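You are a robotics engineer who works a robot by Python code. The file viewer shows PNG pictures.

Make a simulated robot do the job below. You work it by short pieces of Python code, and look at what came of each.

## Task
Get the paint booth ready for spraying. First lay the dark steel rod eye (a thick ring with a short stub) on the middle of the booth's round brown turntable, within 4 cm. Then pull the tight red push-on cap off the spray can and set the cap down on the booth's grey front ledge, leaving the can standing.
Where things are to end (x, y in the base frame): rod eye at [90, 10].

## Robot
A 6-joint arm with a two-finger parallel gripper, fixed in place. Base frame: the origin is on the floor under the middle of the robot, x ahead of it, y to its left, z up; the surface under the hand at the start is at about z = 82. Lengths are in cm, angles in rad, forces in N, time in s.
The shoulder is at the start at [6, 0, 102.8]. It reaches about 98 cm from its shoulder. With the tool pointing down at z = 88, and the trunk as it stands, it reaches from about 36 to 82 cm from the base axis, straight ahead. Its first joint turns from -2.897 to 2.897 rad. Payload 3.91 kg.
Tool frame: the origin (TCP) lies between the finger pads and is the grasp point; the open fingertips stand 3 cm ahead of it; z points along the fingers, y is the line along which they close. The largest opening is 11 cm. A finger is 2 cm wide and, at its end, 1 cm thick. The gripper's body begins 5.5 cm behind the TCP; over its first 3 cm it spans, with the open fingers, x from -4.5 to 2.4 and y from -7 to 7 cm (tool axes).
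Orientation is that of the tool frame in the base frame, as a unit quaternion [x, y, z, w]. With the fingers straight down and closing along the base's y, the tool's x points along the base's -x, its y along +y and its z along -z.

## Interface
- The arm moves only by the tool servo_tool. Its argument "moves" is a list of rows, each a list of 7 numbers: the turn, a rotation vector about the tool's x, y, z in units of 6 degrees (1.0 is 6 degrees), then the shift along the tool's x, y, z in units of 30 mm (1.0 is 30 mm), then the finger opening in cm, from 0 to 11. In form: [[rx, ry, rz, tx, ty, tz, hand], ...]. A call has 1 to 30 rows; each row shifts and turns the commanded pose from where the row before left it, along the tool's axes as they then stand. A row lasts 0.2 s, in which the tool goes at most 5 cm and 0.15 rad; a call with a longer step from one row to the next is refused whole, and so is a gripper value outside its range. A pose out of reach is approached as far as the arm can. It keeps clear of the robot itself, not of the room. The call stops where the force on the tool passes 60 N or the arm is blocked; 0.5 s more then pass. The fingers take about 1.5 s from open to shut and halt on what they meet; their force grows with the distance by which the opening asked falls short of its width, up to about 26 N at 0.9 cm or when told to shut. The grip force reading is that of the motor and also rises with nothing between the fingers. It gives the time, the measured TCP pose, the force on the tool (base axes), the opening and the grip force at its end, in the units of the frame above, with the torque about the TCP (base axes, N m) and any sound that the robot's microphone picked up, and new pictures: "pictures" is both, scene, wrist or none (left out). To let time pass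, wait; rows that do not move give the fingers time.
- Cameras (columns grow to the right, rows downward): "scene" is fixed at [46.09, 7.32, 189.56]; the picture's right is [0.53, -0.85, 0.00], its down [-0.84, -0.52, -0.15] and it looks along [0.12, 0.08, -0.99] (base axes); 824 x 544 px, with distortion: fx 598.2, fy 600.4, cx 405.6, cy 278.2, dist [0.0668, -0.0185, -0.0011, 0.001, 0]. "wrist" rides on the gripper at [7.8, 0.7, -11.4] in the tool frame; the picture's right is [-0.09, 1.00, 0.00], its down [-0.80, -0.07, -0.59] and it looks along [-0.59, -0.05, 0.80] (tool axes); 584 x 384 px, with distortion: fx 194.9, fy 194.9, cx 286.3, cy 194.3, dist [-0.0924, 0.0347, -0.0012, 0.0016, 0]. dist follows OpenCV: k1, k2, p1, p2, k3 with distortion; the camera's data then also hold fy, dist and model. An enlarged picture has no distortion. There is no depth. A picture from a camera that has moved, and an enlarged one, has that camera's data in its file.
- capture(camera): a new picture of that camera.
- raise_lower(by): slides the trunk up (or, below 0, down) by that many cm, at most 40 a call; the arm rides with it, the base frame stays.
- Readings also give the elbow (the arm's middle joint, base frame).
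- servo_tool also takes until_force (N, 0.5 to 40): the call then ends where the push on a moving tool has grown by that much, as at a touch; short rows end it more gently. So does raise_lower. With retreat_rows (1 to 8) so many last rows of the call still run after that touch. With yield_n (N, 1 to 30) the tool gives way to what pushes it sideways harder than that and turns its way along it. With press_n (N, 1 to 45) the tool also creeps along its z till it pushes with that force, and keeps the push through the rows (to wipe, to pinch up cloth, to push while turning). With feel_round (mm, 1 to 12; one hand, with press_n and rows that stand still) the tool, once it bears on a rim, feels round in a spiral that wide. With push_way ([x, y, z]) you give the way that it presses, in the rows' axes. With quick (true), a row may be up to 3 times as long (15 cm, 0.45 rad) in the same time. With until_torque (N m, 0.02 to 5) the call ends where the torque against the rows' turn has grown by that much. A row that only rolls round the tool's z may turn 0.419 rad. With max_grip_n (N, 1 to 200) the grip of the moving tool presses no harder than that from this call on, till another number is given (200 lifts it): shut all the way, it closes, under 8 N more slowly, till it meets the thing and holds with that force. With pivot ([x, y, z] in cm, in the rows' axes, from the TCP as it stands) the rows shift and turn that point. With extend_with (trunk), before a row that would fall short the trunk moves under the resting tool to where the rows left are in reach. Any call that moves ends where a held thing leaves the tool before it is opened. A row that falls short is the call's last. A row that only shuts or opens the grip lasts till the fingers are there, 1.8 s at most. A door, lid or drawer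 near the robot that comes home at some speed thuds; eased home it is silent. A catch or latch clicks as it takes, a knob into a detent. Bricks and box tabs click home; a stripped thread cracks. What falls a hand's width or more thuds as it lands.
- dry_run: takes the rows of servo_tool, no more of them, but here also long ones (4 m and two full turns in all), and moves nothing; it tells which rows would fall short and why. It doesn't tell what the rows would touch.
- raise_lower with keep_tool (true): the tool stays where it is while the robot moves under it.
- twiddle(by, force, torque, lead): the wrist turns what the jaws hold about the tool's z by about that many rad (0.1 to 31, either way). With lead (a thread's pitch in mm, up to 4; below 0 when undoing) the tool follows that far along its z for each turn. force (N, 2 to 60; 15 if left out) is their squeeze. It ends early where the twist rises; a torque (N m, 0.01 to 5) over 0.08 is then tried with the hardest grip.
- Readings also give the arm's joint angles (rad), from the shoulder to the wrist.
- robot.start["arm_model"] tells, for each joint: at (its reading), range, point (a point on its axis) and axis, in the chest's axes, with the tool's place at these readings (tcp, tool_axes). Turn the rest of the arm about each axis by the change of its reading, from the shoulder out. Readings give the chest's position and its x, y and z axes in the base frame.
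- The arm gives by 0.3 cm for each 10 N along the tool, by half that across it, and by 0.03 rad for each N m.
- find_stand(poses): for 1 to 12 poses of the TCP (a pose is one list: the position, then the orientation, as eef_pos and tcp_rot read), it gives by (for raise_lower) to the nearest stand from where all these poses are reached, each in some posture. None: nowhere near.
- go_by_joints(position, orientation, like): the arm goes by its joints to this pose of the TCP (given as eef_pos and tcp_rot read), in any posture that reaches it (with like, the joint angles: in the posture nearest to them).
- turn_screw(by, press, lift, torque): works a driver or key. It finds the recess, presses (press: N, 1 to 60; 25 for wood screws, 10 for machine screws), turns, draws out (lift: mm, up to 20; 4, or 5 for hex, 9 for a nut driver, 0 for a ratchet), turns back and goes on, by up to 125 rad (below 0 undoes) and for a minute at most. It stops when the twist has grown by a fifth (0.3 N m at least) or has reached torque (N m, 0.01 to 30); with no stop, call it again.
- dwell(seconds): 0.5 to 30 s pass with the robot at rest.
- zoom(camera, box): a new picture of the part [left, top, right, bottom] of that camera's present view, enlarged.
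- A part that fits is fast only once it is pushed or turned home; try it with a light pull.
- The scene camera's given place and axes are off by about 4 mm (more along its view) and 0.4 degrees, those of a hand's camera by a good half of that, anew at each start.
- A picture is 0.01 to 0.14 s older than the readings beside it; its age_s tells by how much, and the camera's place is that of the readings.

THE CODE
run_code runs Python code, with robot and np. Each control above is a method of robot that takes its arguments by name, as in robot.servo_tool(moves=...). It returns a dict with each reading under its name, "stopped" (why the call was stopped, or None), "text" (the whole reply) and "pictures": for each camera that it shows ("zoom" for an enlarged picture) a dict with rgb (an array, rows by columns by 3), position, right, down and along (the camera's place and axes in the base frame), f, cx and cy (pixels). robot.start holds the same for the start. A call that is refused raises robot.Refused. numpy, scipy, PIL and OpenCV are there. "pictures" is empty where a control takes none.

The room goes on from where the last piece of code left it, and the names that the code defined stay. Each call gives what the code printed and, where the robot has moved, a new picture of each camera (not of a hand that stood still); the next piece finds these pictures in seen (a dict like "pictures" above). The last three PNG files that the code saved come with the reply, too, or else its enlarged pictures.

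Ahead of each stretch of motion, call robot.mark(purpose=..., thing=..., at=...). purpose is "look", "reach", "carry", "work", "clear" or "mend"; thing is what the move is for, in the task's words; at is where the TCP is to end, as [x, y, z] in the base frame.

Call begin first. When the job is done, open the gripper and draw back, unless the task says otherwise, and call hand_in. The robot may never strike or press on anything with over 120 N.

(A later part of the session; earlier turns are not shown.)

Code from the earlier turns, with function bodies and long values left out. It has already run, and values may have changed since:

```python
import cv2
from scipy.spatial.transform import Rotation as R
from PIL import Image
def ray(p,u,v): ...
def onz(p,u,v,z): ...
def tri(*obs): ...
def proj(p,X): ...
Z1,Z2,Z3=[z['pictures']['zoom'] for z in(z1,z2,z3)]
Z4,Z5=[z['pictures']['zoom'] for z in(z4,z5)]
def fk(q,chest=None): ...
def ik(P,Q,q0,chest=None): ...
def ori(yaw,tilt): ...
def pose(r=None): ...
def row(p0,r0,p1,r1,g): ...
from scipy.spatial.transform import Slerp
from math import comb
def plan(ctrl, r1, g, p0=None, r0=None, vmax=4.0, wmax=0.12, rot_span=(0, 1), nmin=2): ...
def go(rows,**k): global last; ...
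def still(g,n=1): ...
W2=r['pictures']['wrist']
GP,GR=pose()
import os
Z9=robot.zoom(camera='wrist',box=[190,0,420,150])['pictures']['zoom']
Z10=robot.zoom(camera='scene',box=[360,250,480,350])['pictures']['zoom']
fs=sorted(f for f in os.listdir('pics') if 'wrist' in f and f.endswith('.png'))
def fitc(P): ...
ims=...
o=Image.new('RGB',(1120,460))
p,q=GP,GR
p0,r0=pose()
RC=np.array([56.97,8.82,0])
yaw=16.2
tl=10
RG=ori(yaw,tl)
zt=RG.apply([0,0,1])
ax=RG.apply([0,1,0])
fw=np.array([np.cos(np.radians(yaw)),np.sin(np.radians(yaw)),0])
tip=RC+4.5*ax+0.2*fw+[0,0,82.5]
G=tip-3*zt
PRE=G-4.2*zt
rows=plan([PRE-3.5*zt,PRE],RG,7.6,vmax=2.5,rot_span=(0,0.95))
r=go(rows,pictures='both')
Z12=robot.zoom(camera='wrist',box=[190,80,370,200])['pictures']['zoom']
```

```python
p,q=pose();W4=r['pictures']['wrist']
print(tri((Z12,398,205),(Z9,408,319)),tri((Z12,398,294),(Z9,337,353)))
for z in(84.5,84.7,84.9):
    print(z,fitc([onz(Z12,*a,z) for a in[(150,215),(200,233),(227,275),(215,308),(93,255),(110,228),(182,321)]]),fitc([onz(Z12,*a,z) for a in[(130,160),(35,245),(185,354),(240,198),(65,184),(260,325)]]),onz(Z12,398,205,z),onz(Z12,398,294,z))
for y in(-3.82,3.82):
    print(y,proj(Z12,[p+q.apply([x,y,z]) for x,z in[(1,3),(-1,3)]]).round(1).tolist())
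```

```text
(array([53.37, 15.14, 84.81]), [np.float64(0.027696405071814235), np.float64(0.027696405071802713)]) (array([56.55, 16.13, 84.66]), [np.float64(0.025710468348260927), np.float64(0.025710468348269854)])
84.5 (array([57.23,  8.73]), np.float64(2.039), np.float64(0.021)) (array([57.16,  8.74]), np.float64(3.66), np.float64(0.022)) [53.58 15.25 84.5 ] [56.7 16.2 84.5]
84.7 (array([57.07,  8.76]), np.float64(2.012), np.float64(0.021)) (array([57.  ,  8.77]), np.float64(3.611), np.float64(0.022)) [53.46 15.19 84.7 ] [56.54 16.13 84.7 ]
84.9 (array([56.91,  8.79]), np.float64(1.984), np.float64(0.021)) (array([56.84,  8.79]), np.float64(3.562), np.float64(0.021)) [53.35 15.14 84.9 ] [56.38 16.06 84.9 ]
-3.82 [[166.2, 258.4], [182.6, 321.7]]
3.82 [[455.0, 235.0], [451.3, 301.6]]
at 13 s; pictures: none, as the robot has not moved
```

```python
G=np.array([55.45,13.0,85.42])
robot.mark(purpose='mend',thing='rod eye',at=G.tolist())
r=go(plan([G],RG,7.6,vmax=0.8),until_force=6)
if not r['stopped']:
    r=go(still(0,1),pictures='wrist')
    Z13=robot.zoom(camera='wrist',box=[190,100,370,220])['pictures']['zoom']
```

```text
time_s: 15.2
eef_pos: [55.37, 12.9, 85.55]
tcp_rot: [-0.141, 0.986, 0.013, 0.087]
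force: [0.2, 0.3, -0.4]
wrist_torque: [0.02, 0.02, 0.0]
grip_width: 7.64
gripper_force: 0.1
joint angles: [-0.253, 0.553, 0.0, 2.016, 0.014, 0.396, -0.042]
elbow: [29.42, 6.32, 134.84]
joints allow a turn about the tool's z of: [2.967, -2.967]
trunk travel left (down, up): [-45.3, 15.7]
chest position: [0.02, -0.01, 102.76]
chest axes: [[1.0, 0.0001, -0.0002], [-0.0001, 1.0, 0.0], [0.0002, 0.0, 1.0]]
time_s: 16.4
eef_pos: [55.36, 12.94, 85.51]
tcp_rot: [-0.14, 0.987, 0.011, 0.083]
force: [-0.7, -3.5, 2.0]
mean force: [-0.44, 0.33, 0.97]
wrist_torque: [0.43, 0.13, 0.01]
grip_width: 5.98
gripper_force: 26.1
joint angles: [-0.255, 0.557, 0.0, 2.009, 0.007, 0.41, -0.033]
elbow: [29.46, 6.36, 134.73]
joints allow a turn about the tool's z of: [2.967, -2.967]
trunk travel left (down, up): [-45.3, 15.7]
chest position: [0.01, -0.01, 102.76]
chest axes: [[1.0, 0.0001, -0.0001], [-0.0001, 1.0, 0.0], [0.0001, 0.0, 1.0]]
at 16 s; pictures: scene, wrist, 101_zoom.png
```

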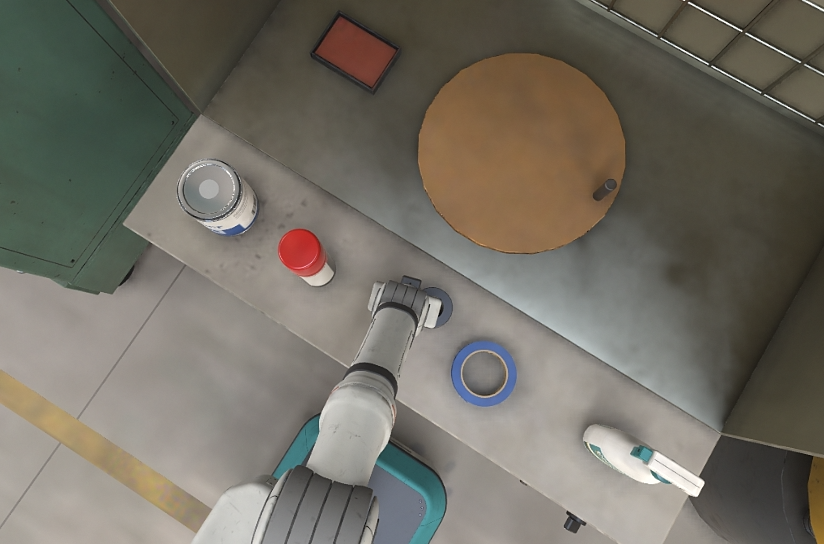

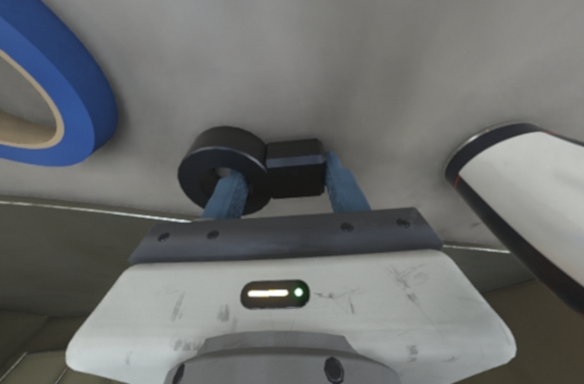

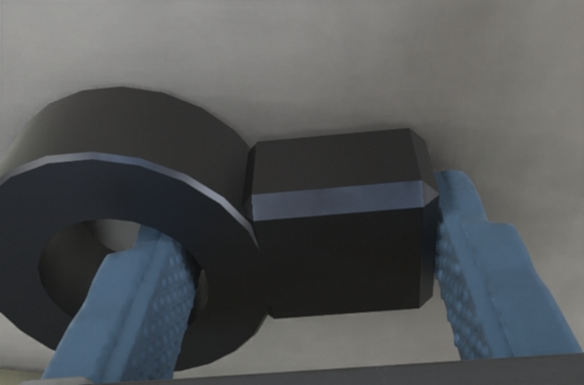

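```python
GP,GR=pose()
robot.mark(purpose='carry',thing='rod eye',at=[88.3,12.8,88.1])
r=go(plan([GP+[0,0,3.5],GP+[2,0,4.8]],RG,0,vmax=1.0),pictures='wrist')
Z14=robot.zoom(camera='wrist',box=[190,100,370,220])['pictures']['zoom']
RP=ori(16,19);T=np.array([88.3,12.8,89.2])
rows=plan([[75,12.9,90.8],T+[-1,0,1.6],T],RP,0,vmax=1.6,rot_span=(0.3,0.95));print(len(rows),robot.dry_run(moves=rows)['text'])
```

```text
time_s: 18.5
eef_pos: [57.41, 12.87, 90.33]
tcp_rot: [-0.14, 0.986, 0.016, 0.086]
force: [-0.2, 0.0, -8.9]
wrist_torque: [0.2, 0.1, -0.02]
grip_width: 5.96
gripper_force: 25.1
joint angles: [-0.243, 0.496, 0.0, 1.934, 0.024, 0.539, -0.059]
elbow: [27.64, 5.33, 136.13]
joints allow a turn about the tool's z of: [2.967, -2.967]
trunk travel left (down, up): [-45.3, 15.7]
chest position: [0.2, 0.03, 102.78]
chest axes: [[1.0, 0.0001, -0.0007], [-0.0001, 1.0, -0.0001], [0.0007, 0.0001, 1.0]]
25 every row is in reach
at 19 s; pictures: scene, wrist, 104_zoom.png
```

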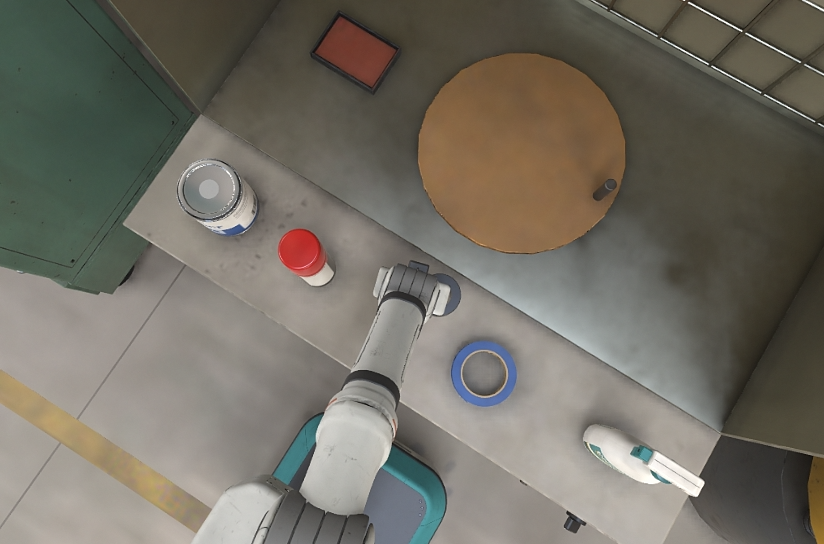

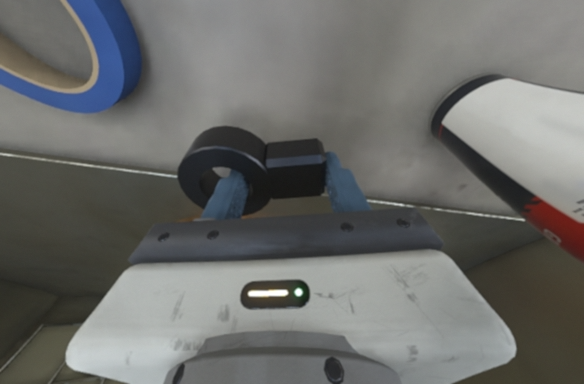

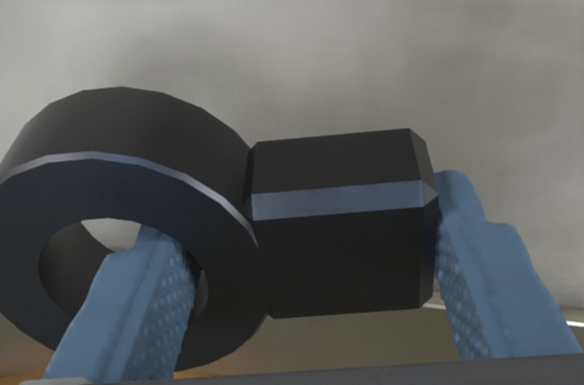

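```python
robot.mark(purpose='carry',thing='rod eye',at=[88.3,12.8,88.0])
r=go(rows)
if not r['stopped']:
    p,q=pose()
    r=go([row(p,q,p+[0,0,-0.2],q,0)]*10,until_force=6,pictures='both')
    Z15=robot.zoom(camera='wrist',box=[160,90,370,230])['pictures']['zoom']
```

```text
time_s: 24.6
eef_pos: [88.28, 12.94, 89.52]
tcp_rot: [-0.137, 0.976, 0.019, 0.165]
force: [-0.6, -0.5, -9.1]
wrist_torque: [0.21, 0.11, -0.01]
grip_width: 5.96
gripper_force: 25.6
joint angles: [-0.147, 1.269, 0.0, 0.459, 0.04, 1.08, -0.147]
elbow: [44.97, 5.74, 110.88]
joints allow a turn about the tool's z of: [3.142, -2.793]
trunk travel left (down, up): [-45.3, 15.7]
chest position: [0.24, 0.03, 102.78]
chest axes: [[1.0, 0.0, -0.0012], [0.0, 1.0, -0.0001], [0.0012, 0.0001, 1.0]]
time_s: 26.9
eef_pos: [88.3, 12.91, 88.27]
tcp_rot: [-0.138, 0.976, 0.018, 0.166]
force: [0.8, 0.6, -5.2]
wrist_torque: [0.06, 0.18, 0.01]
grip_width: 5.96
gripper_force: 25.7
joint angles: [-0.147, 1.269, 0.0, 0.492, 0.038, 1.047, -0.147]
elbow: [44.58, 5.73, 110.96]
joints allow a turn about the tool's z of: [3.142, -2.793]
trunk travel left (down, up): [-45.3, 15.7]
chest position: [0.22, 0.04, 102.77]
chest axes: [[1.0, 0.0, -0.0009], [0.0, 1.0, -0.0002], [0.0009, 0.0002, 1.0]]
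stopped in row 9: the force on the tool changed by as much as was asked; the commanded pose now lies on the row's line, as far along as the tool got
at 27 s; pictures: scene, wrist, 109_zoom.png
```

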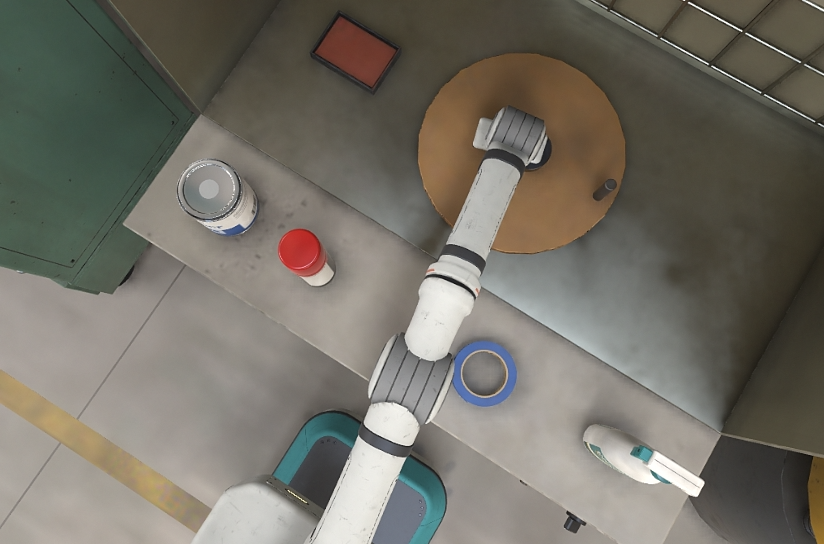

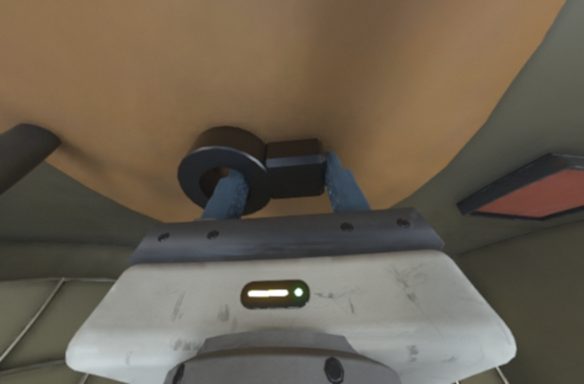

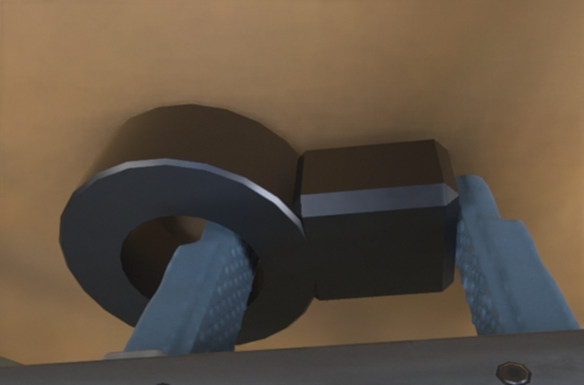

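```python
p,q=pose()
robot.mark(purpose='clear',thing='rod eye',at=p.tolist())
r=go(still(5.6)+still(6.0)+still(6.4)+still(7.5),pictures='wrist')
Z15=robot.zoom(camera='wrist',box=[160,90,370,230])['pictures']['zoom']
```

```text
time_s: 28.6
eef_pos: [88.22, 12.77, 88.24]
tcp_rot: [-0.137, 0.977, 0.021, 0.165]
force: [0.0, -0.1, 0.5]
mean force: [0.03, 0.2, -1.26]
wrist_torque: [0.03, -0.02, -0.01]
grip_width: 7.53
gripper_force: 0.0
joint angles: [-0.145, 1.283, 0.0, 0.464, 0.044, 1.063, -0.148]
elbow: [45.25, 5.86, 110.24]
joints allow a turn about the tool's z of: [3.142, -2.793]
trunk travel left (down, up): [-45.3, 15.7]
chest position: [0.17, 0.02, 102.78]
chest axes: [[1.0, 0.0, -0.0004], [0.0, 1.0, -0.0001], [0.0004, 0.0001, 1.0]]
at 29 s; pictures: scene, wrist, 112_zoom.png
```

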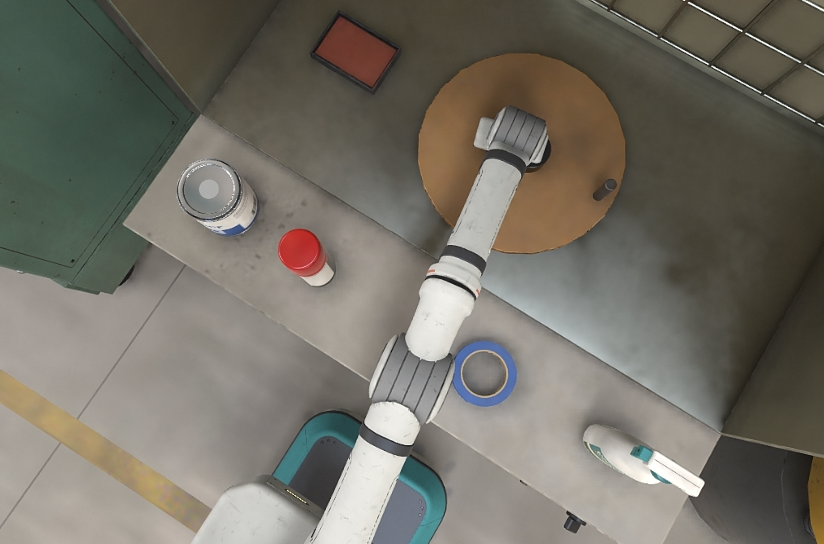

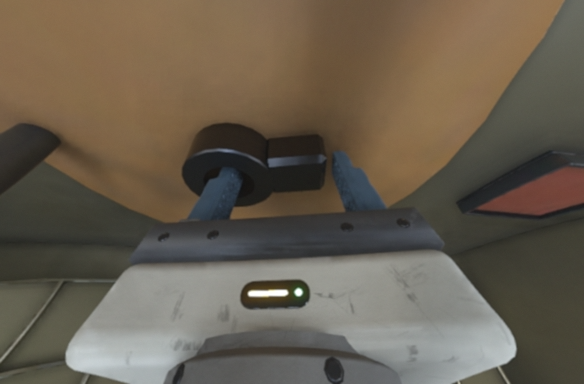

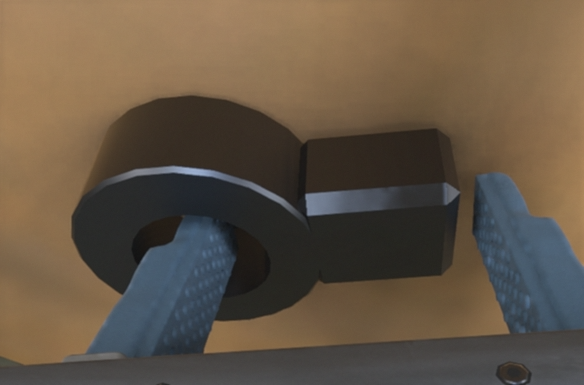

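```python
p,q=pose();zt=q.apply([0,0,1])
RCAN=ori(20,0);H=np.array([52.0,30.4,108.5])
a=p-4.5*zt
rows1=[row(p,q,p-d*zt,q,7.5) for d in(0.7,1.5,2.3)]
C=np.array([a,a-17*zt,H+[10,-5,6],H])
# eased only at the end, so that it flows on from the withdrawal
u=np.linspace(0,1,400);B=sum(comb(3,i)*np.outer(u**i*(1-u)**(3-i),C[i]) for i in range(4));L=np.r_[0,np.cumsum(np.linalg.norm(np.diff(B,axis=0),axis=1))]
w=np.array([3,3.6]+[4]*9+[3.3,2.5,1.6,0.7]);e=np.r_[0,np.cumsum(w)]/w.sum();e[-1]=1
P=np.stack([np.interp(e,L/L[-1],B[:,j]) for j in range(3)],1);Q=Slerp([0,1],R.concatenate([q,RCAN]))(e)
rows2=[row(P[i],Q[i],P[i+1],Q[i+1],7.5 if i<2 else 10) for i in range(len(w))]
print(P);d=robot.dry_run(moves=rows1+rows2)['text'];print(d);assert d.startswith('every')
robot.mark(purpose='reach',thing='red push-on cap',at=H.tolist())
r=go(rows1+rows2,pictures='both')
Z16=robot.zoom(camera='wrist',box=[180,60,400,220])['pictures']['zoom']
Z17=robot.zoom(camera='scene',box=[400,30,660,270])['pictures']['zoom']
```

```text
[[ 86.8   12.38  92.49]
 [ 85.76  12.28  95.1 ]
 [ 84.16  12.53  98.05]
 [ 81.98  13.25 101.  ]
 [ 79.49  14.35 103.57]
 [ 76.76  15.74 105.72]
 [ 73.88  17.35 107.48]
 [ 70.88  19.12 108.87]
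 [ 67.81  20.99 109.88]
 [ 64.67  22.93 110.53]
 [ 61.5   24.9  110.79]
 [ 58.31  26.85 110.61]
 [ 55.69  28.4  110.07]
 [ 53.74  29.49 109.38]
 [ 52.52  30.14 108.8 ]
 [ 52.    30.4  108.5 ]]
every row is in reach
time_s: 33.4
eef_pos: [51.98, 30.54, 108.4]
tcp_rot: [-0.174, 0.985, 0.0, 0.002]
force: [-0.9, 0.4, -0.5]
wrist_torque: [-0.01, -0.02, 0.03]
grip_width: 10.04
gripper_force: 0.0
joint angles: [-0.586, 0.4, 0.0, 1.525, -0.003, 1.211, 0.236]
elbow: [21.9, 10.67, 138.12]
joints allow a turn about the tool's z of: [2.618, -3.142]
trunk travel left (down, up): [-45.3, 15.7]
chest position: [0.16, 0.03, 102.78]
chest axes: [[1.0, 0.0, -0.0003], [0.0, 1.0, -0.0002], [0.0003, 0.0002, 1.0]]
at 33 s; pictures: scene, wrist, 116_zoom.png, 117_zoom.png
```

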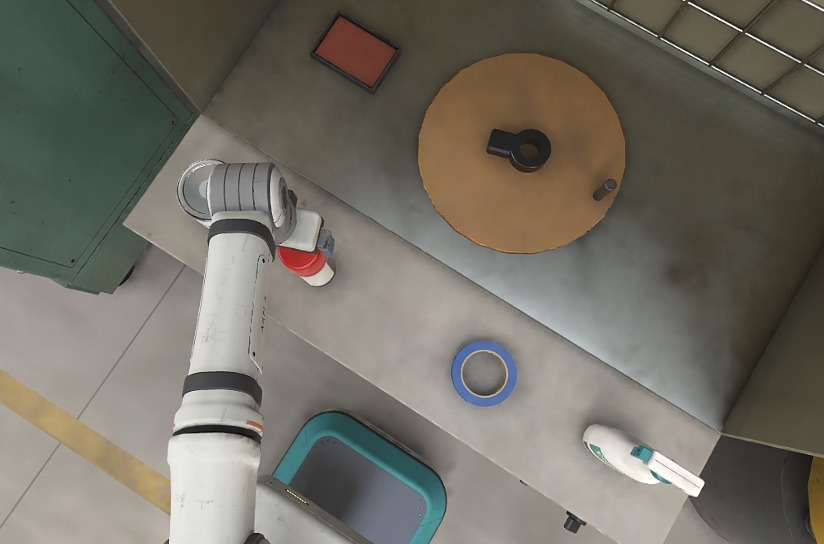

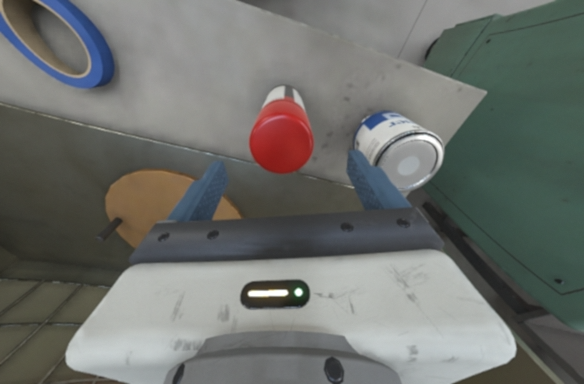

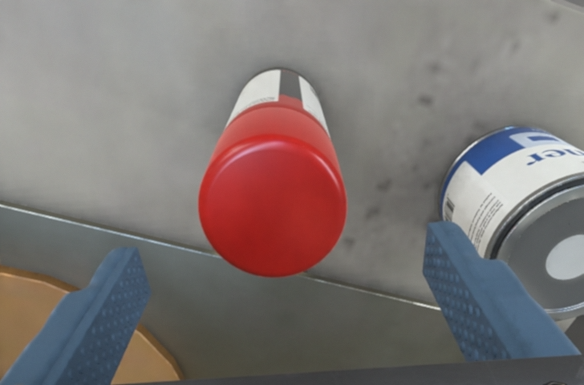

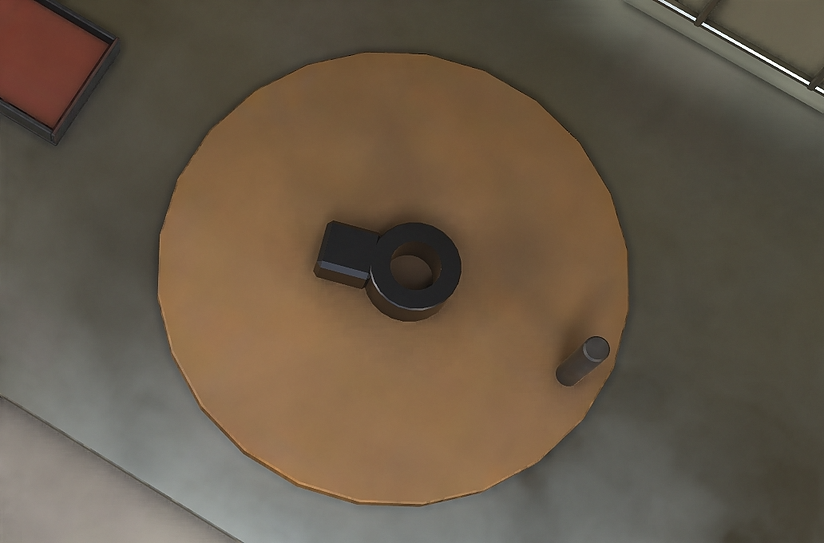

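```python
print('ring',onz(Z17,415,266,86.9),'stub end',onz(Z17,324,242,86.9))
for z in(100.5,101,101.5,102): print(z,fitc([onz(Z16,*a,z) for a in[(199,205),(346,200),(272,277),(218,254),(328,252)]]))
print(tri((Z16,272,208),(Z5,355,208)),tri((Z16,272,208),(Z3,525,231)))
print('base',onz(Z16,280,68,82), fitc([onz(W4,*a,82) for a in[(420,150),(430,129),(450,115),(472,111)]]))
def cylz(p,u,v,c,rad):
    o,d=ray(p,u,v);oo=o[:2]-c;a=d[:2]@d[:2];b=2*oo@d[:2];cc=oo@oo-rad**2;D=b*b-4*a*cc
    return None if D<0 else o+d*(-b-np.sqrt(D))/(2*a)
c=np.array([51.9,30.3])
print('seam',cylz(Z16,275,106,c,3.25),cylz(Z3,410,195,c,3.25),cylz(Z5,470,368,c+[.55,-.15],3.25))
Z18=robot.zoom(camera='wrist',box=[230,75,335,180])['pictures']['zoom']
```

```text
ring [90.53  8.75 86.9 ] stub end [88.47 15.78 86.9 ]
100.5 (array([52.39, 30.01]), np.float64(3.32), np.float64(0.028))
101 (array([52.19, 29.97]), np.float64(3.233), np.float64(0.027))
101.5 (array([51.98, 29.93]), np.float64(3.147), np.float64(0.027))
102 (array([51.77, 29.89]), np.float64(3.06), np.float64(0.026))
(array([ 52.46,  30.22, 100.14]), [np.float64(0.3026047795372207), np.float64(0.3026047795372231)]) (array([ 51.33,  29.83, 102.08]), [np.float64(0.1654372009394511), np.float64(0.1654372009394443)])
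base [48.96 29.28 82.  ] (array([51.68, 29.96]), np.float64(2.917), np.float64(0.003))
seam [48.86 29.15 96.21] [50.7  27.28 96.71] [51.15 27.17 96.24]
at 33 s; pictures: 119_zoom.png
```

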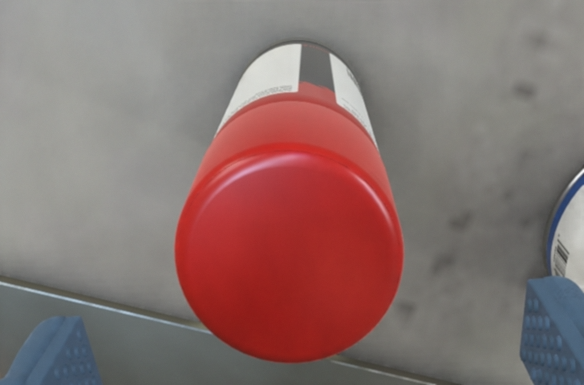

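```python
GC=np.array([52.05,30.05,100.2])
robot.mark(purpose='reach',thing='red push-on cap',at=GC.tolist())
r=go(plan([GC+[0,0,4],GC],RCAN,8.6,vmax=2.0))
if not r['stopped']:
    r=go(still(0,1),pictures='both')
    Z19=robot.zoom(camera='wrist',box=[200,70,380,220])['pictures']['zoom']
    Z20=robot.zoom(camera='scene',box=[262,218,352,298])['pictures']['zoom']
```

```text
time_s: 35.0
eef_pos: [52.02, 29.81, 100.22]
tcp_rot: [-0.175, 0.985, -0.001, -0.002]
force: [0.4, 0.3, -0.2]
wrist_torque: [0.0, 0.02, -0.01]
grip_width: 8.61
gripper_force: 0.0
joint angles: [-0.576, 0.468, 0.0, 1.653, -0.003, 1.026, 0.227]
elbow: [23.84, 11.65, 136.63]
joints allow a turn about the tool's z of: [2.793, -3.142]
trunk travel left (down, up): [-45.3, 15.7]
chest position: [-0.04, 0.05, 102.85]
chest axes: [[1.0, 0.0, -0.0001], [0.0, 1.0, -0.0001], [0.0001, 0.0001, 1.0]]
time_s: 36.3
eef_pos: [52.06, 29.79, 100.21]
tcp_rot: [-0.175, 0.985, -0.001, -0.002]
force: [0.1, -0.7, 0.5]
mean force: [-0.14, 0.04, 0.29]
wrist_torque: [0.02, 0.02, 0.01]
grip_width: 6.52
gripper_force: 26.4
joint angles: [-0.576, 0.468, 0.0, 1.651, -0.002, 1.026, 0.225]
elbow: [23.72, 11.87, 136.94]
joints allow a turn about the tool's z of: [2.793, -3.142]
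trunk travel left (down, up): [-45.3, 15.7]
chest position: [-0.04, 0.04, 102.85]
chest axes: [[1.0, 0.0, 0.0], [0.0, 1.0, 0.0], [0.0, 0.0, 1.0]]
at 36 s; pictures: scene, wrist, 122_zoom.png, 123_zoom.png
```

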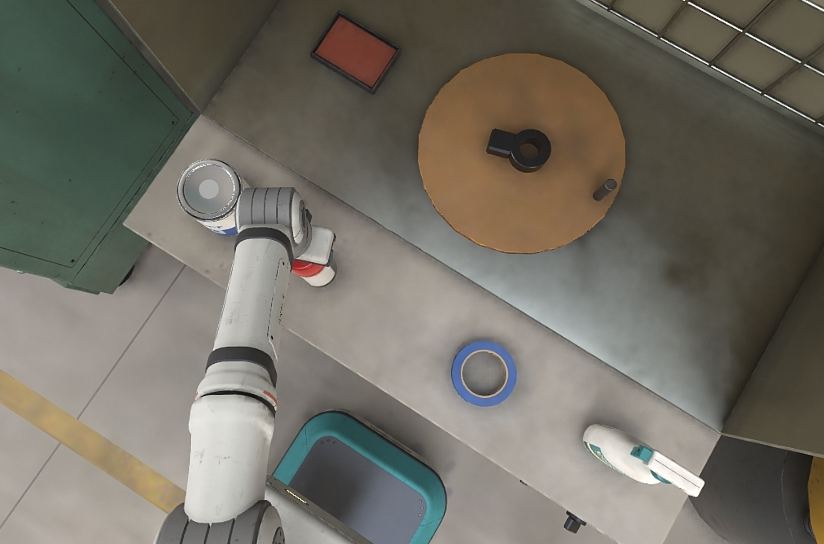

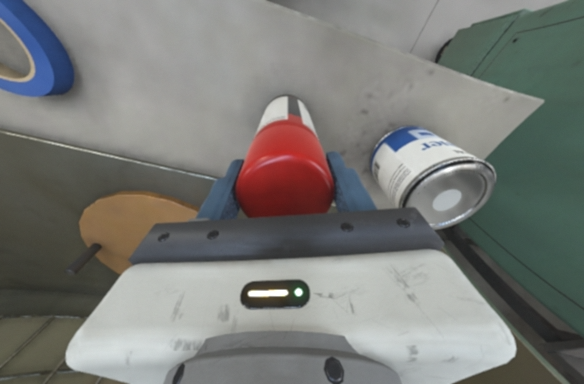

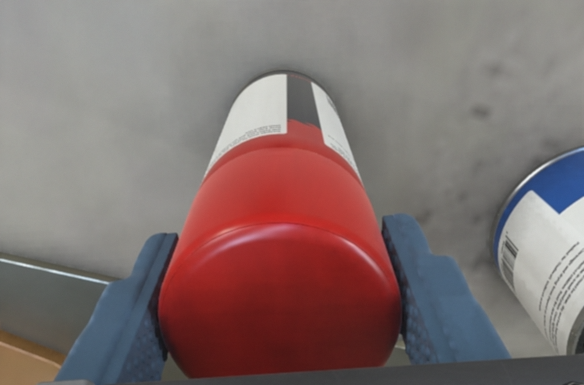

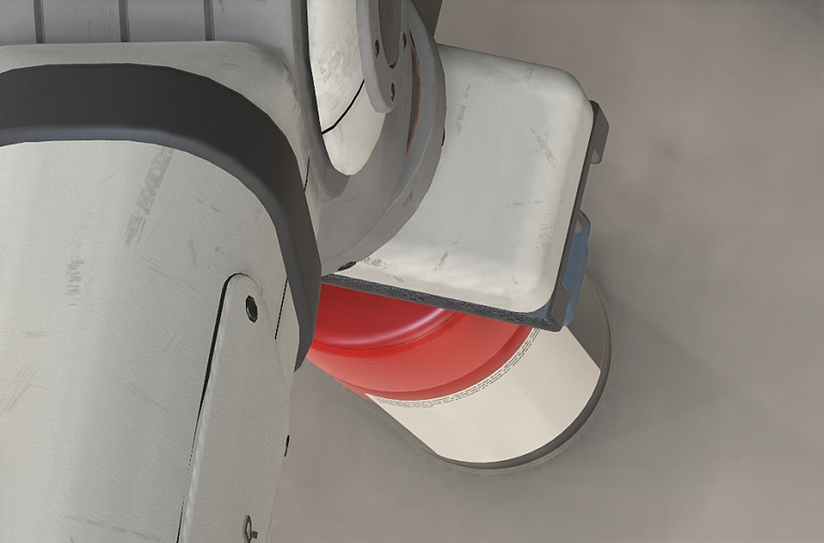

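```python
CP,CR=pose()
robot.mark(purpose='work',thing='red push-on cap',at=(CP+[0,0,0.8]).tolist())
r=go([[0,0,0,0,0,-0.2/3,0]]*4+still(0,3))
Z21=robot.zoom(camera='wrist',box=[200,70,380,220])['pictures']['zoom']
Z22=robot.zoom(camera='scene',box=[262,218,352,298])['pictures']['zoom']
```

```text
time_s: 37.8
eef_pos: [52.13, 30.1, 100.97]
tcp_rot: [-0.175, 0.985, -0.001, -0.002]
force: [0.1, 0.0, -4.0]
mean force: [0.2, -0.16, -4.24]
wrist_torque: [-0.02, -0.03, -0.04]
grip_width: 6.52
gripper_force: 26.5
joint angles: [-0.578, 0.463, 0.0, 1.637, -0.002, 1.045, 0.227]
elbow: [23.97, 11.73, 137.01]
joints allow a turn about the tool's z of: [2.793, -3.142]
trunk travel left (down, up): [-45.3, 15.7]
chest position: [-0.01, 0.06, 102.85]
chest axes: [[1.0, 0.0, -0.0004], [0.0, 1.0, -0.0002], [0.0004, 0.0002, 1.0]]
at 38 s; pictures: scene, wrist, 126_zoom.png, 127_zoom.png
```

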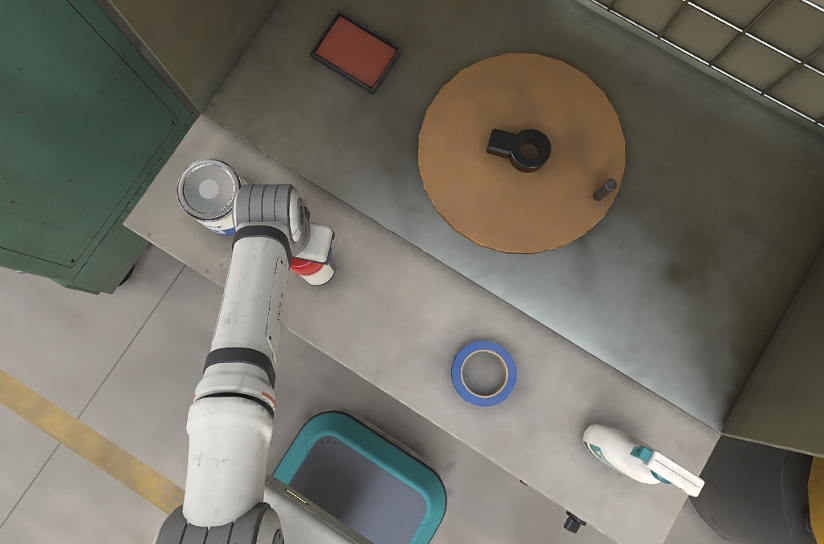

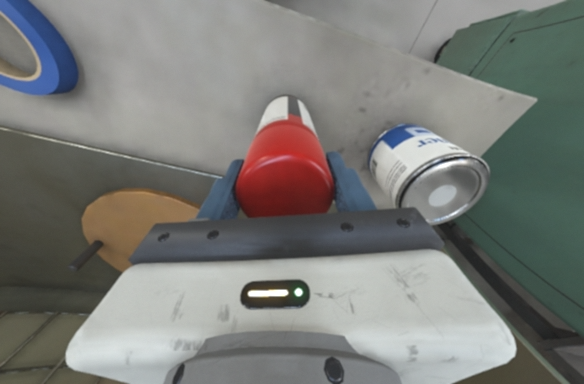

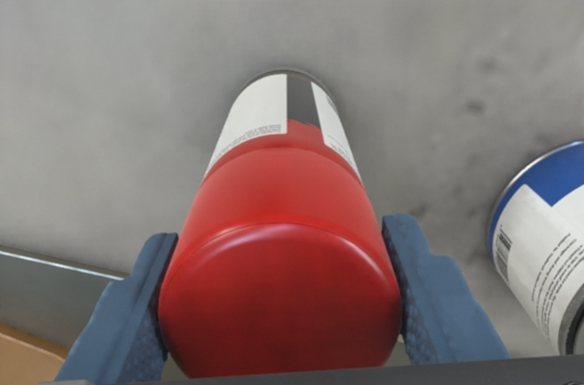

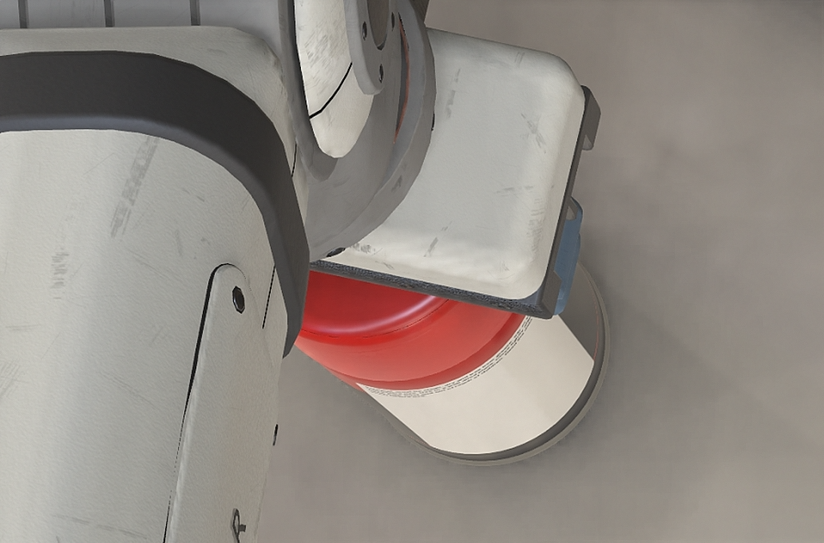

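```python
def short(r): print({k:r.get(k) for k in('time_s','eef_pos','tcp_rot','force','mean force','wrist_torque','grip_width','stopped')},[l for l in r['text'].split('\n') if 'sound' in l or 'heard' in l or 'micro' in l])
robot.mark(purpose='work',thing='red push-on cap',at=CP.tolist())
r=go([[0,0,0,0,0,0.2/3,0]]*4+[[0,0,0,0,0,0.1/3,0]]+still(0,2))
r=go([[1/6,0,0,0,0,0,0]]*6+still(0,2),pivot=[0,3.2,4.0],press_n=5)
Z21=robot.zoom(camera='wrist',box=[200,70,380,220])['pictures']['zoom']
Z22=robot.zoom(camera='scene',box=[262,218,352,298])['pictures']['zoom']
```

```text
time_s: 39.3
eef_pos: [52.03, 29.89, 100.19]
tcp_rot: [-0.175, 0.985, -0.001, -0.002]
force: [-0.5, -1.3, -0.3]
mean force: [-0.2, -0.29, 0.26]
wrist_torque: [0.0, -0.01, 0.03]
grip_width: 6.52
gripper_force: 25.1
joint angles: [-0.576, 0.469, 0.0, 1.648, -0.002, 1.028, 0.227]
elbow: [24.0, 11.5, 136.69]
joints allow a turn about the tool's z of: [2.793, -3.142]
trunk travel left (down, up): [-45.3, 15.7]
chest position: [-0.05, 0.04, 102.85]
chest axes: [[1.0, 0.0, 0.0], [0.0, 1.0, 0.0], [0.0, 0.0, 1.0]]
time_s: 41.1
eef_pos: [51.92, 30.47, 100.41]
tcp_rot: [-0.175, 0.984, -0.045, 0.006]
force: [-1.3, 2.4, 2.3]
mean force: [-0.75, 1.91, 1.27]
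wrist_torque: [0.56, 0.24, 0.01]
grip_width: 6.52
gripper_force: 25.9
joint angles: [-0.618, 0.482, 0.0, 1.623, -0.098, 1.065, 0.314]
elbow: [23.9, 12.61, 136.29]
joints allow a turn about the tool's z of: [2.618, -3.316]
trunk travel left (down, up): [-45.3, 15.7]
chest position: [-0.05, 0.05, 102.85]
chest axes: [[1.0, 0.0, 0.0001], [0.0, 1.0, -0.0001], [-0.0001, 0.0001, 1.0]]
at 41 s; pictures: scene, wrist, 131_zoom.png, 132_zoom.png
```

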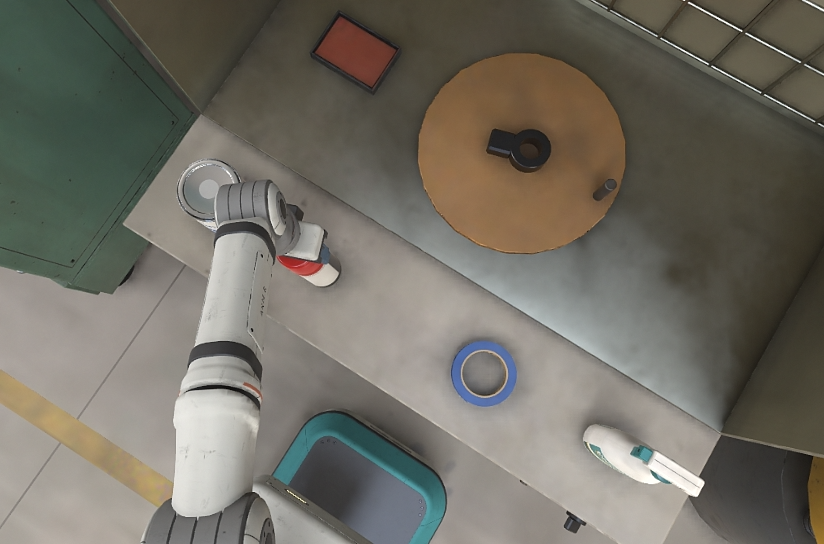

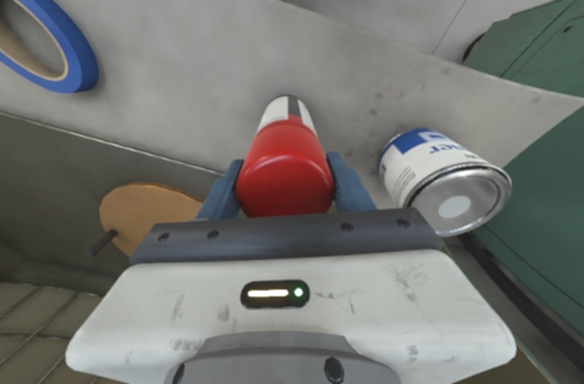

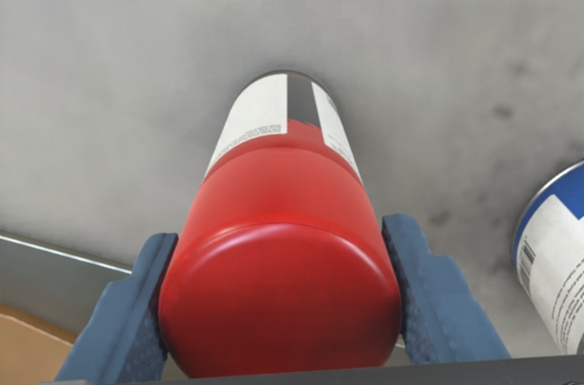

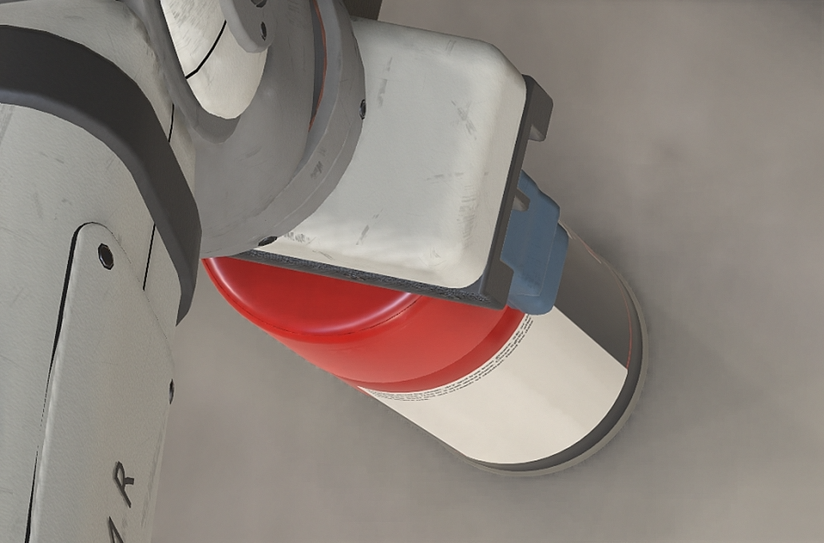

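```python
def shift(A,B,box):
    l,t,r_,b=box
    a=cv2.cvtColor(A['rgb'],cv2.COLOR_RGB2GRAY).astype(np.float32);bb=cv2.cvtColor(B['rgb'],cv2.COLOR_RGB2GRAY).astype(np.float32)
    M=np.array([[1,0,l],[0,1,t]],np.float32)
    cc,M=cv2.findTransformECC(a[t:b,l:r_].copy(),bb,M,cv2.MOTION_TRANSLATION,(3,100,1e-6),None,3)
    return (M[:,2]-[l,t]).round(2),round(cc,3)
def creep(Z): print('label',shift(Z19,Z,(250,100,330,145)),'cap',shift(Z19,Z,(200,200,370,260)),'finger',shift(Z19,Z,(365,235,410,330)))
creep(Z21)
o=np.hstack([cv2.resize(Z['rgb'][50:230,190:380],None,fx=3,fy=3,interpolation=cv2.INTER_CUBIC) for Z in(Z19,Z21)]);Image.fromarray(o).save('cmp.png')
```

```text
label (array([ 0.23, -0.08]), 0.999) cap (array([-1.59, -0.2 ]), 0.976) finger (array([0.22, 0.87]), 0.993)
at 41 s; pictures: cmp.png
```

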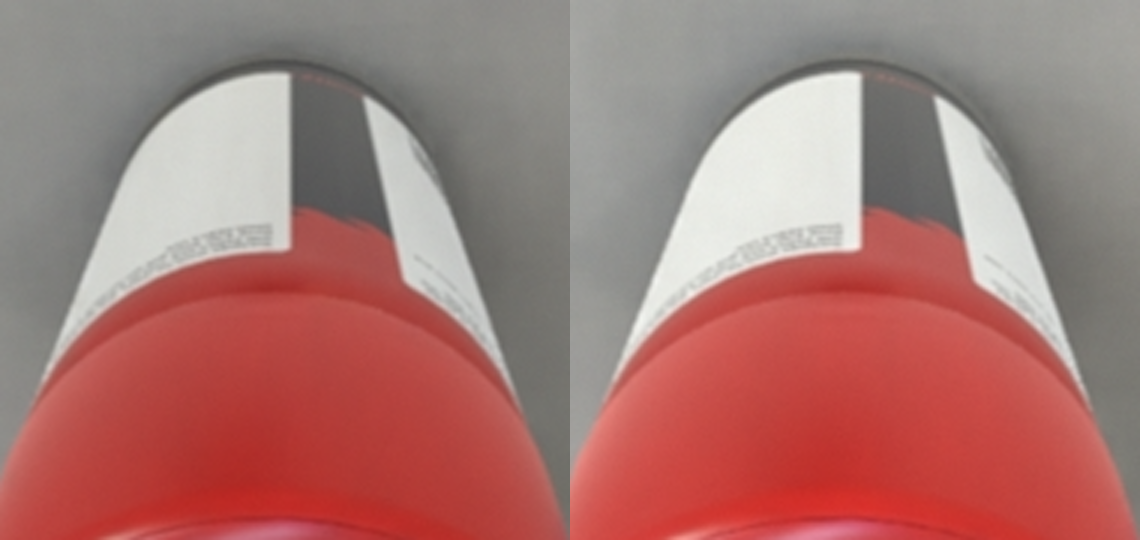

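```python
robot.mark(purpose='work',thing='red push-on cap',at=CP.tolist())
r=go([[-1/6,0,0,0,0,0,0]]*13+still(0,2),pivot=[0,0,4.0],press_n=16)
Z21=robot.zoom(camera='wrist',box=[200,70,380,220])['pictures']['zoom']
Z22=robot.zoom(camera='scene',box=[262,218,352,298])['pictures']['zoom']
creep(Z21)
```

```text
time_s: 44.3
eef_pos: [52.33, 29.4, 100.36]
tcp_rot: [-0.176, 0.984, 0.041, -0.008]
force: [0.7, -4.0, 12.5]
mean force: [1.41, -4.11, 12.14]
wrist_torque: [-1.14, -0.38, 0.02]
grip_width: 6.57
gripper_force: 25.9
joint angles: [-0.532, 0.461, 0.0, 1.663, 0.096, 1.005, 0.129]
elbow: [24.16, 10.44, 137.04]
joints allow a turn about the tool's z of: [2.793, -2.967]
trunk travel left (down, up): [-45.3, 15.7]
chest position: [-0.11, -0.15, 102.74]
chest axes: [[1.0, 0.0, 0.0005], [0.0, 1.0, 0.0007], [-0.0005, -0.0007, 1.0]]
label (array([-3.61,  0.95]), 0.994) cap (array([3.04, 1.26]), 0.959) finger (array([ 0.19, -1.38]), 0.986)
at 44 s; pictures: scene, wrist, 135_zoom.png, 136_zoom.png
```

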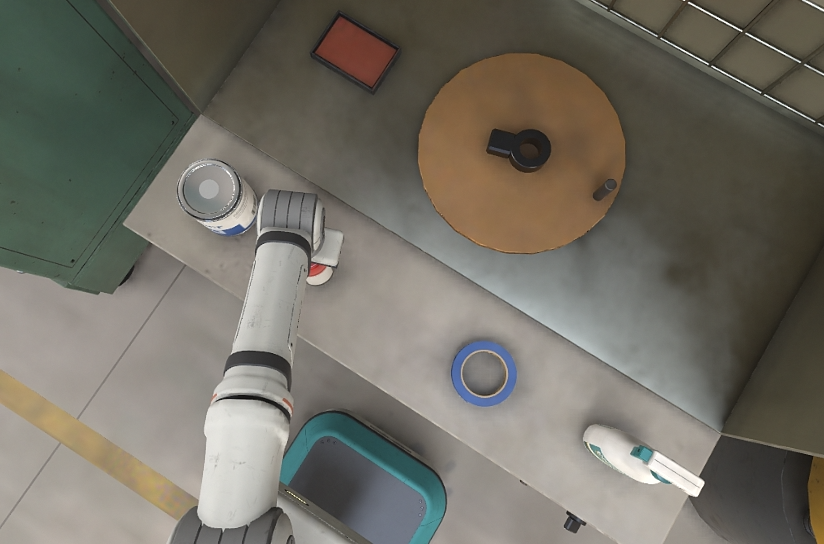

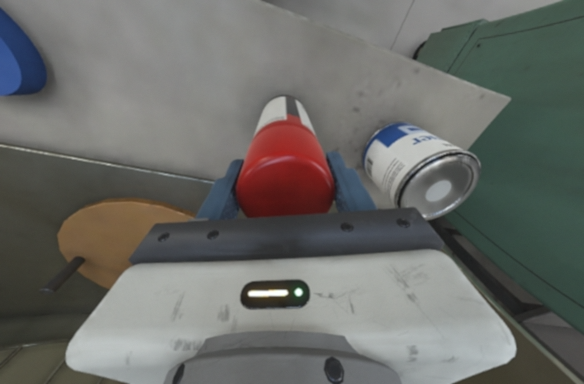

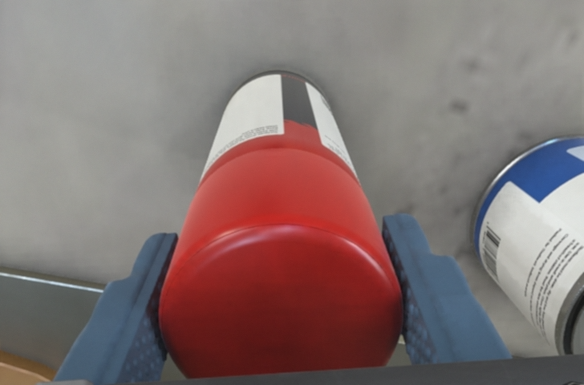

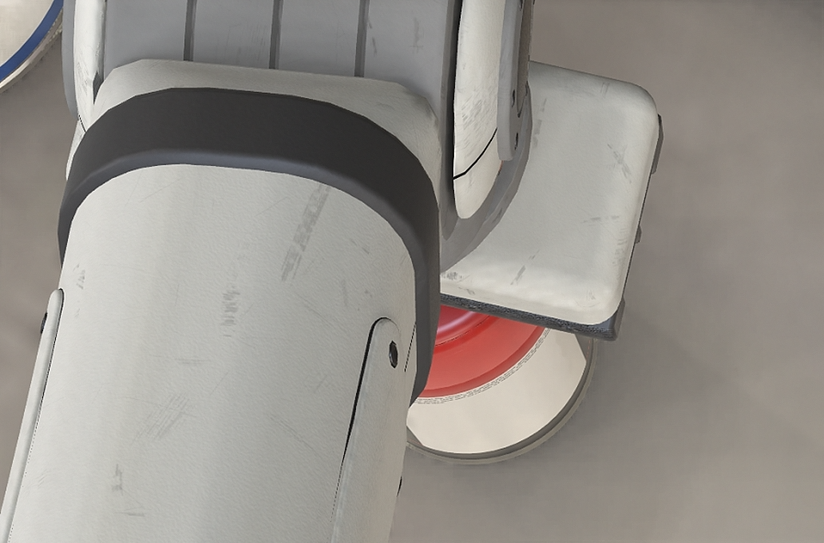

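```python
robot.mark(purpose='work',thing='red push-on cap',at=(CP+[0,0,0.5]).tolist())
r=go([[1/6,0,0,0,0,-0.1/3,0]]*7+still(0,3),pivot=[0,0,4.0])
Z21=robot.zoom(camera='wrist',box=[200,70,380,220])['pictures']['zoom']
Z22=robot.zoom(camera='scene',box=[262,218,352,298])['pictures']['zoom']
creep(Z21)
```

```text
time_s: 46.4
eef_pos: [52.19, 29.89, 100.31]
tcp_rot: [-0.177, 0.984, 0.0, 0.0]
force: [0.4, 0.0, -3.2]
mean force: [0.1, 0.38, -3.89]
wrist_torque: [-0.02, 0.01, -0.01]
grip_width: 6.56
gripper_force: 26.6
joint angles: [-0.574, 0.466, 0.0, 1.651, 0.0, 1.026, 0.22]
elbow: [24.15, 11.78, 136.63]
joints allow a turn about the tool's z of: [2.793, -3.142]
trunk travel left (down, up): [-45.3, 15.7]
chest position: [-0.01, 0.09, 102.65]
chest axes: [[1.0, 0.0, -0.0004], [0.0, 1.0, -0.0002], [0.0004, 0.0002, 1.0]]
label (array([-3.15,  0.78]), 0.995) cap (array([1.73, 1.25]), 0.99) finger (array([ 0.51, -0.17]), 0.993)
at 46 s; pictures: scene, wrist, 139_zoom.png, 140_zoom.png
```

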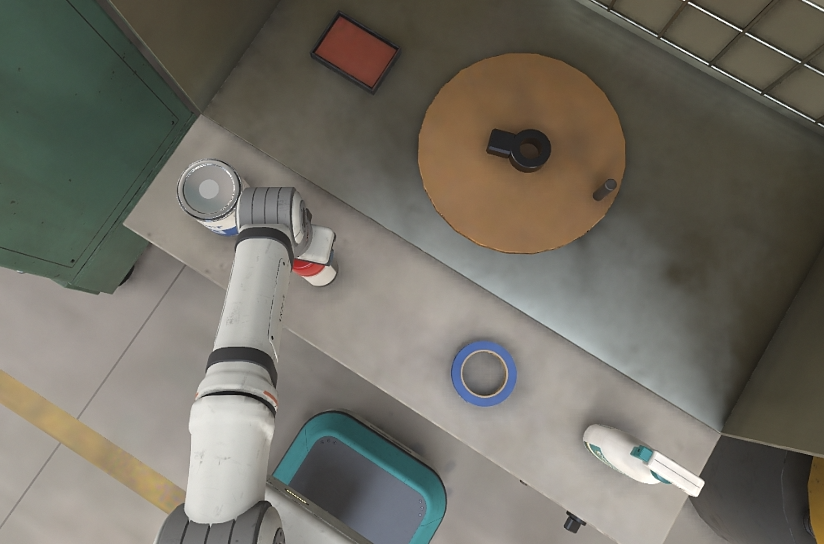

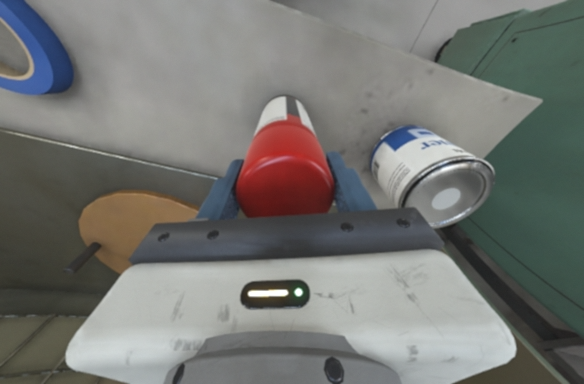

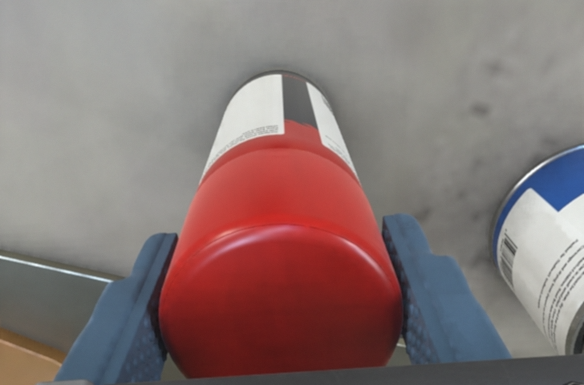

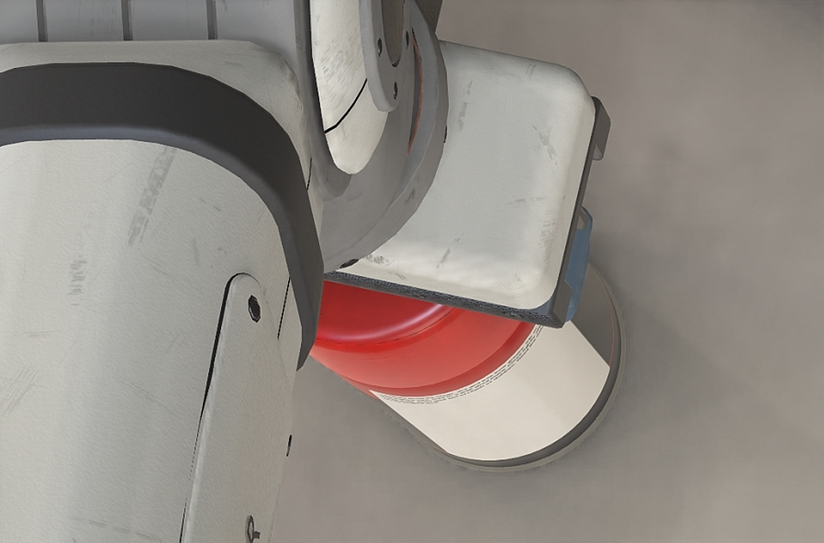

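```python
print(robot.dry_run(moves=[[0,0,0,0,0,-4.9,0]])['text'])
robot.mark(purpose='work',thing='red push-on cap',at=(CP+[0,0,14]).tolist())
r=go([[0,0,0,0,0,0.25/3,0]]*3+still(0,1))
if not r['stopped']:
    r=go([[0,0,0,0,0,-4.95,0]]+still(0,4),quick=True,pictures='both')
Z21=robot.zoom(camera='wrist',box=[200,70,380,220])['pictures']['zoom']
```

```text
every row is in reach
time_s: 47.3
eef_pos: [52.26, 29.81, 100.16]
tcp_rot: [-0.177, 0.984, 0.002, 0.0]
force: [0.7, -1.9, 7.8]
wrist_torque: [0.11, 0.11, 0.02]
grip_width: 6.56
gripper_force: 26.3
joint angles: [-0.572, 0.468, 0.0, 1.653, 0.003, 1.018, 0.216]
elbow: [24.0, 11.66, 136.76]
joints allow a turn about the tool's z of: [2.793, -3.142]
trunk travel left (down, up): [-45.3, 15.7]
chest position: [0.04, -0.15, 102.74]
chest axes: [[1.0, 0.0, 0.0003], [0.0, 1.0, 0.0004], [-0.0003, -0.0004, 1.0]]
time_s: 48.4
eef_pos: [52.0, 30.16, 114.17]
tcp_rot: [-0.176, 0.984, -0.001, -0.001]
force: [-0.8, -0.6, -0.1]
mean force: [-0.42, -0.41, 1.27]
wrist_torque: [-0.04, 0.01, -0.05]
grip_width: 6.56
gripper_force: 25.9
joint angles: [-0.581, 0.37, 0.0, 1.407, 0.0, 1.365, 0.227]
elbow: [20.83, 9.65, 138.65]
joints allow a turn about the tool's z of: [2.793, -3.142]
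trunk travel left (down, up): [-45.3, 15.7]
chest position: [-0.01, 0.02, 102.7]
chest axes: [[1.0, 0.0, -0.0004], [0.0, 1.0, -0.0001], [0.0004, 0.0001, 1.0]]
heard: pop
at 49 s; pictures: scene, wrist, 145_zoom.png
```

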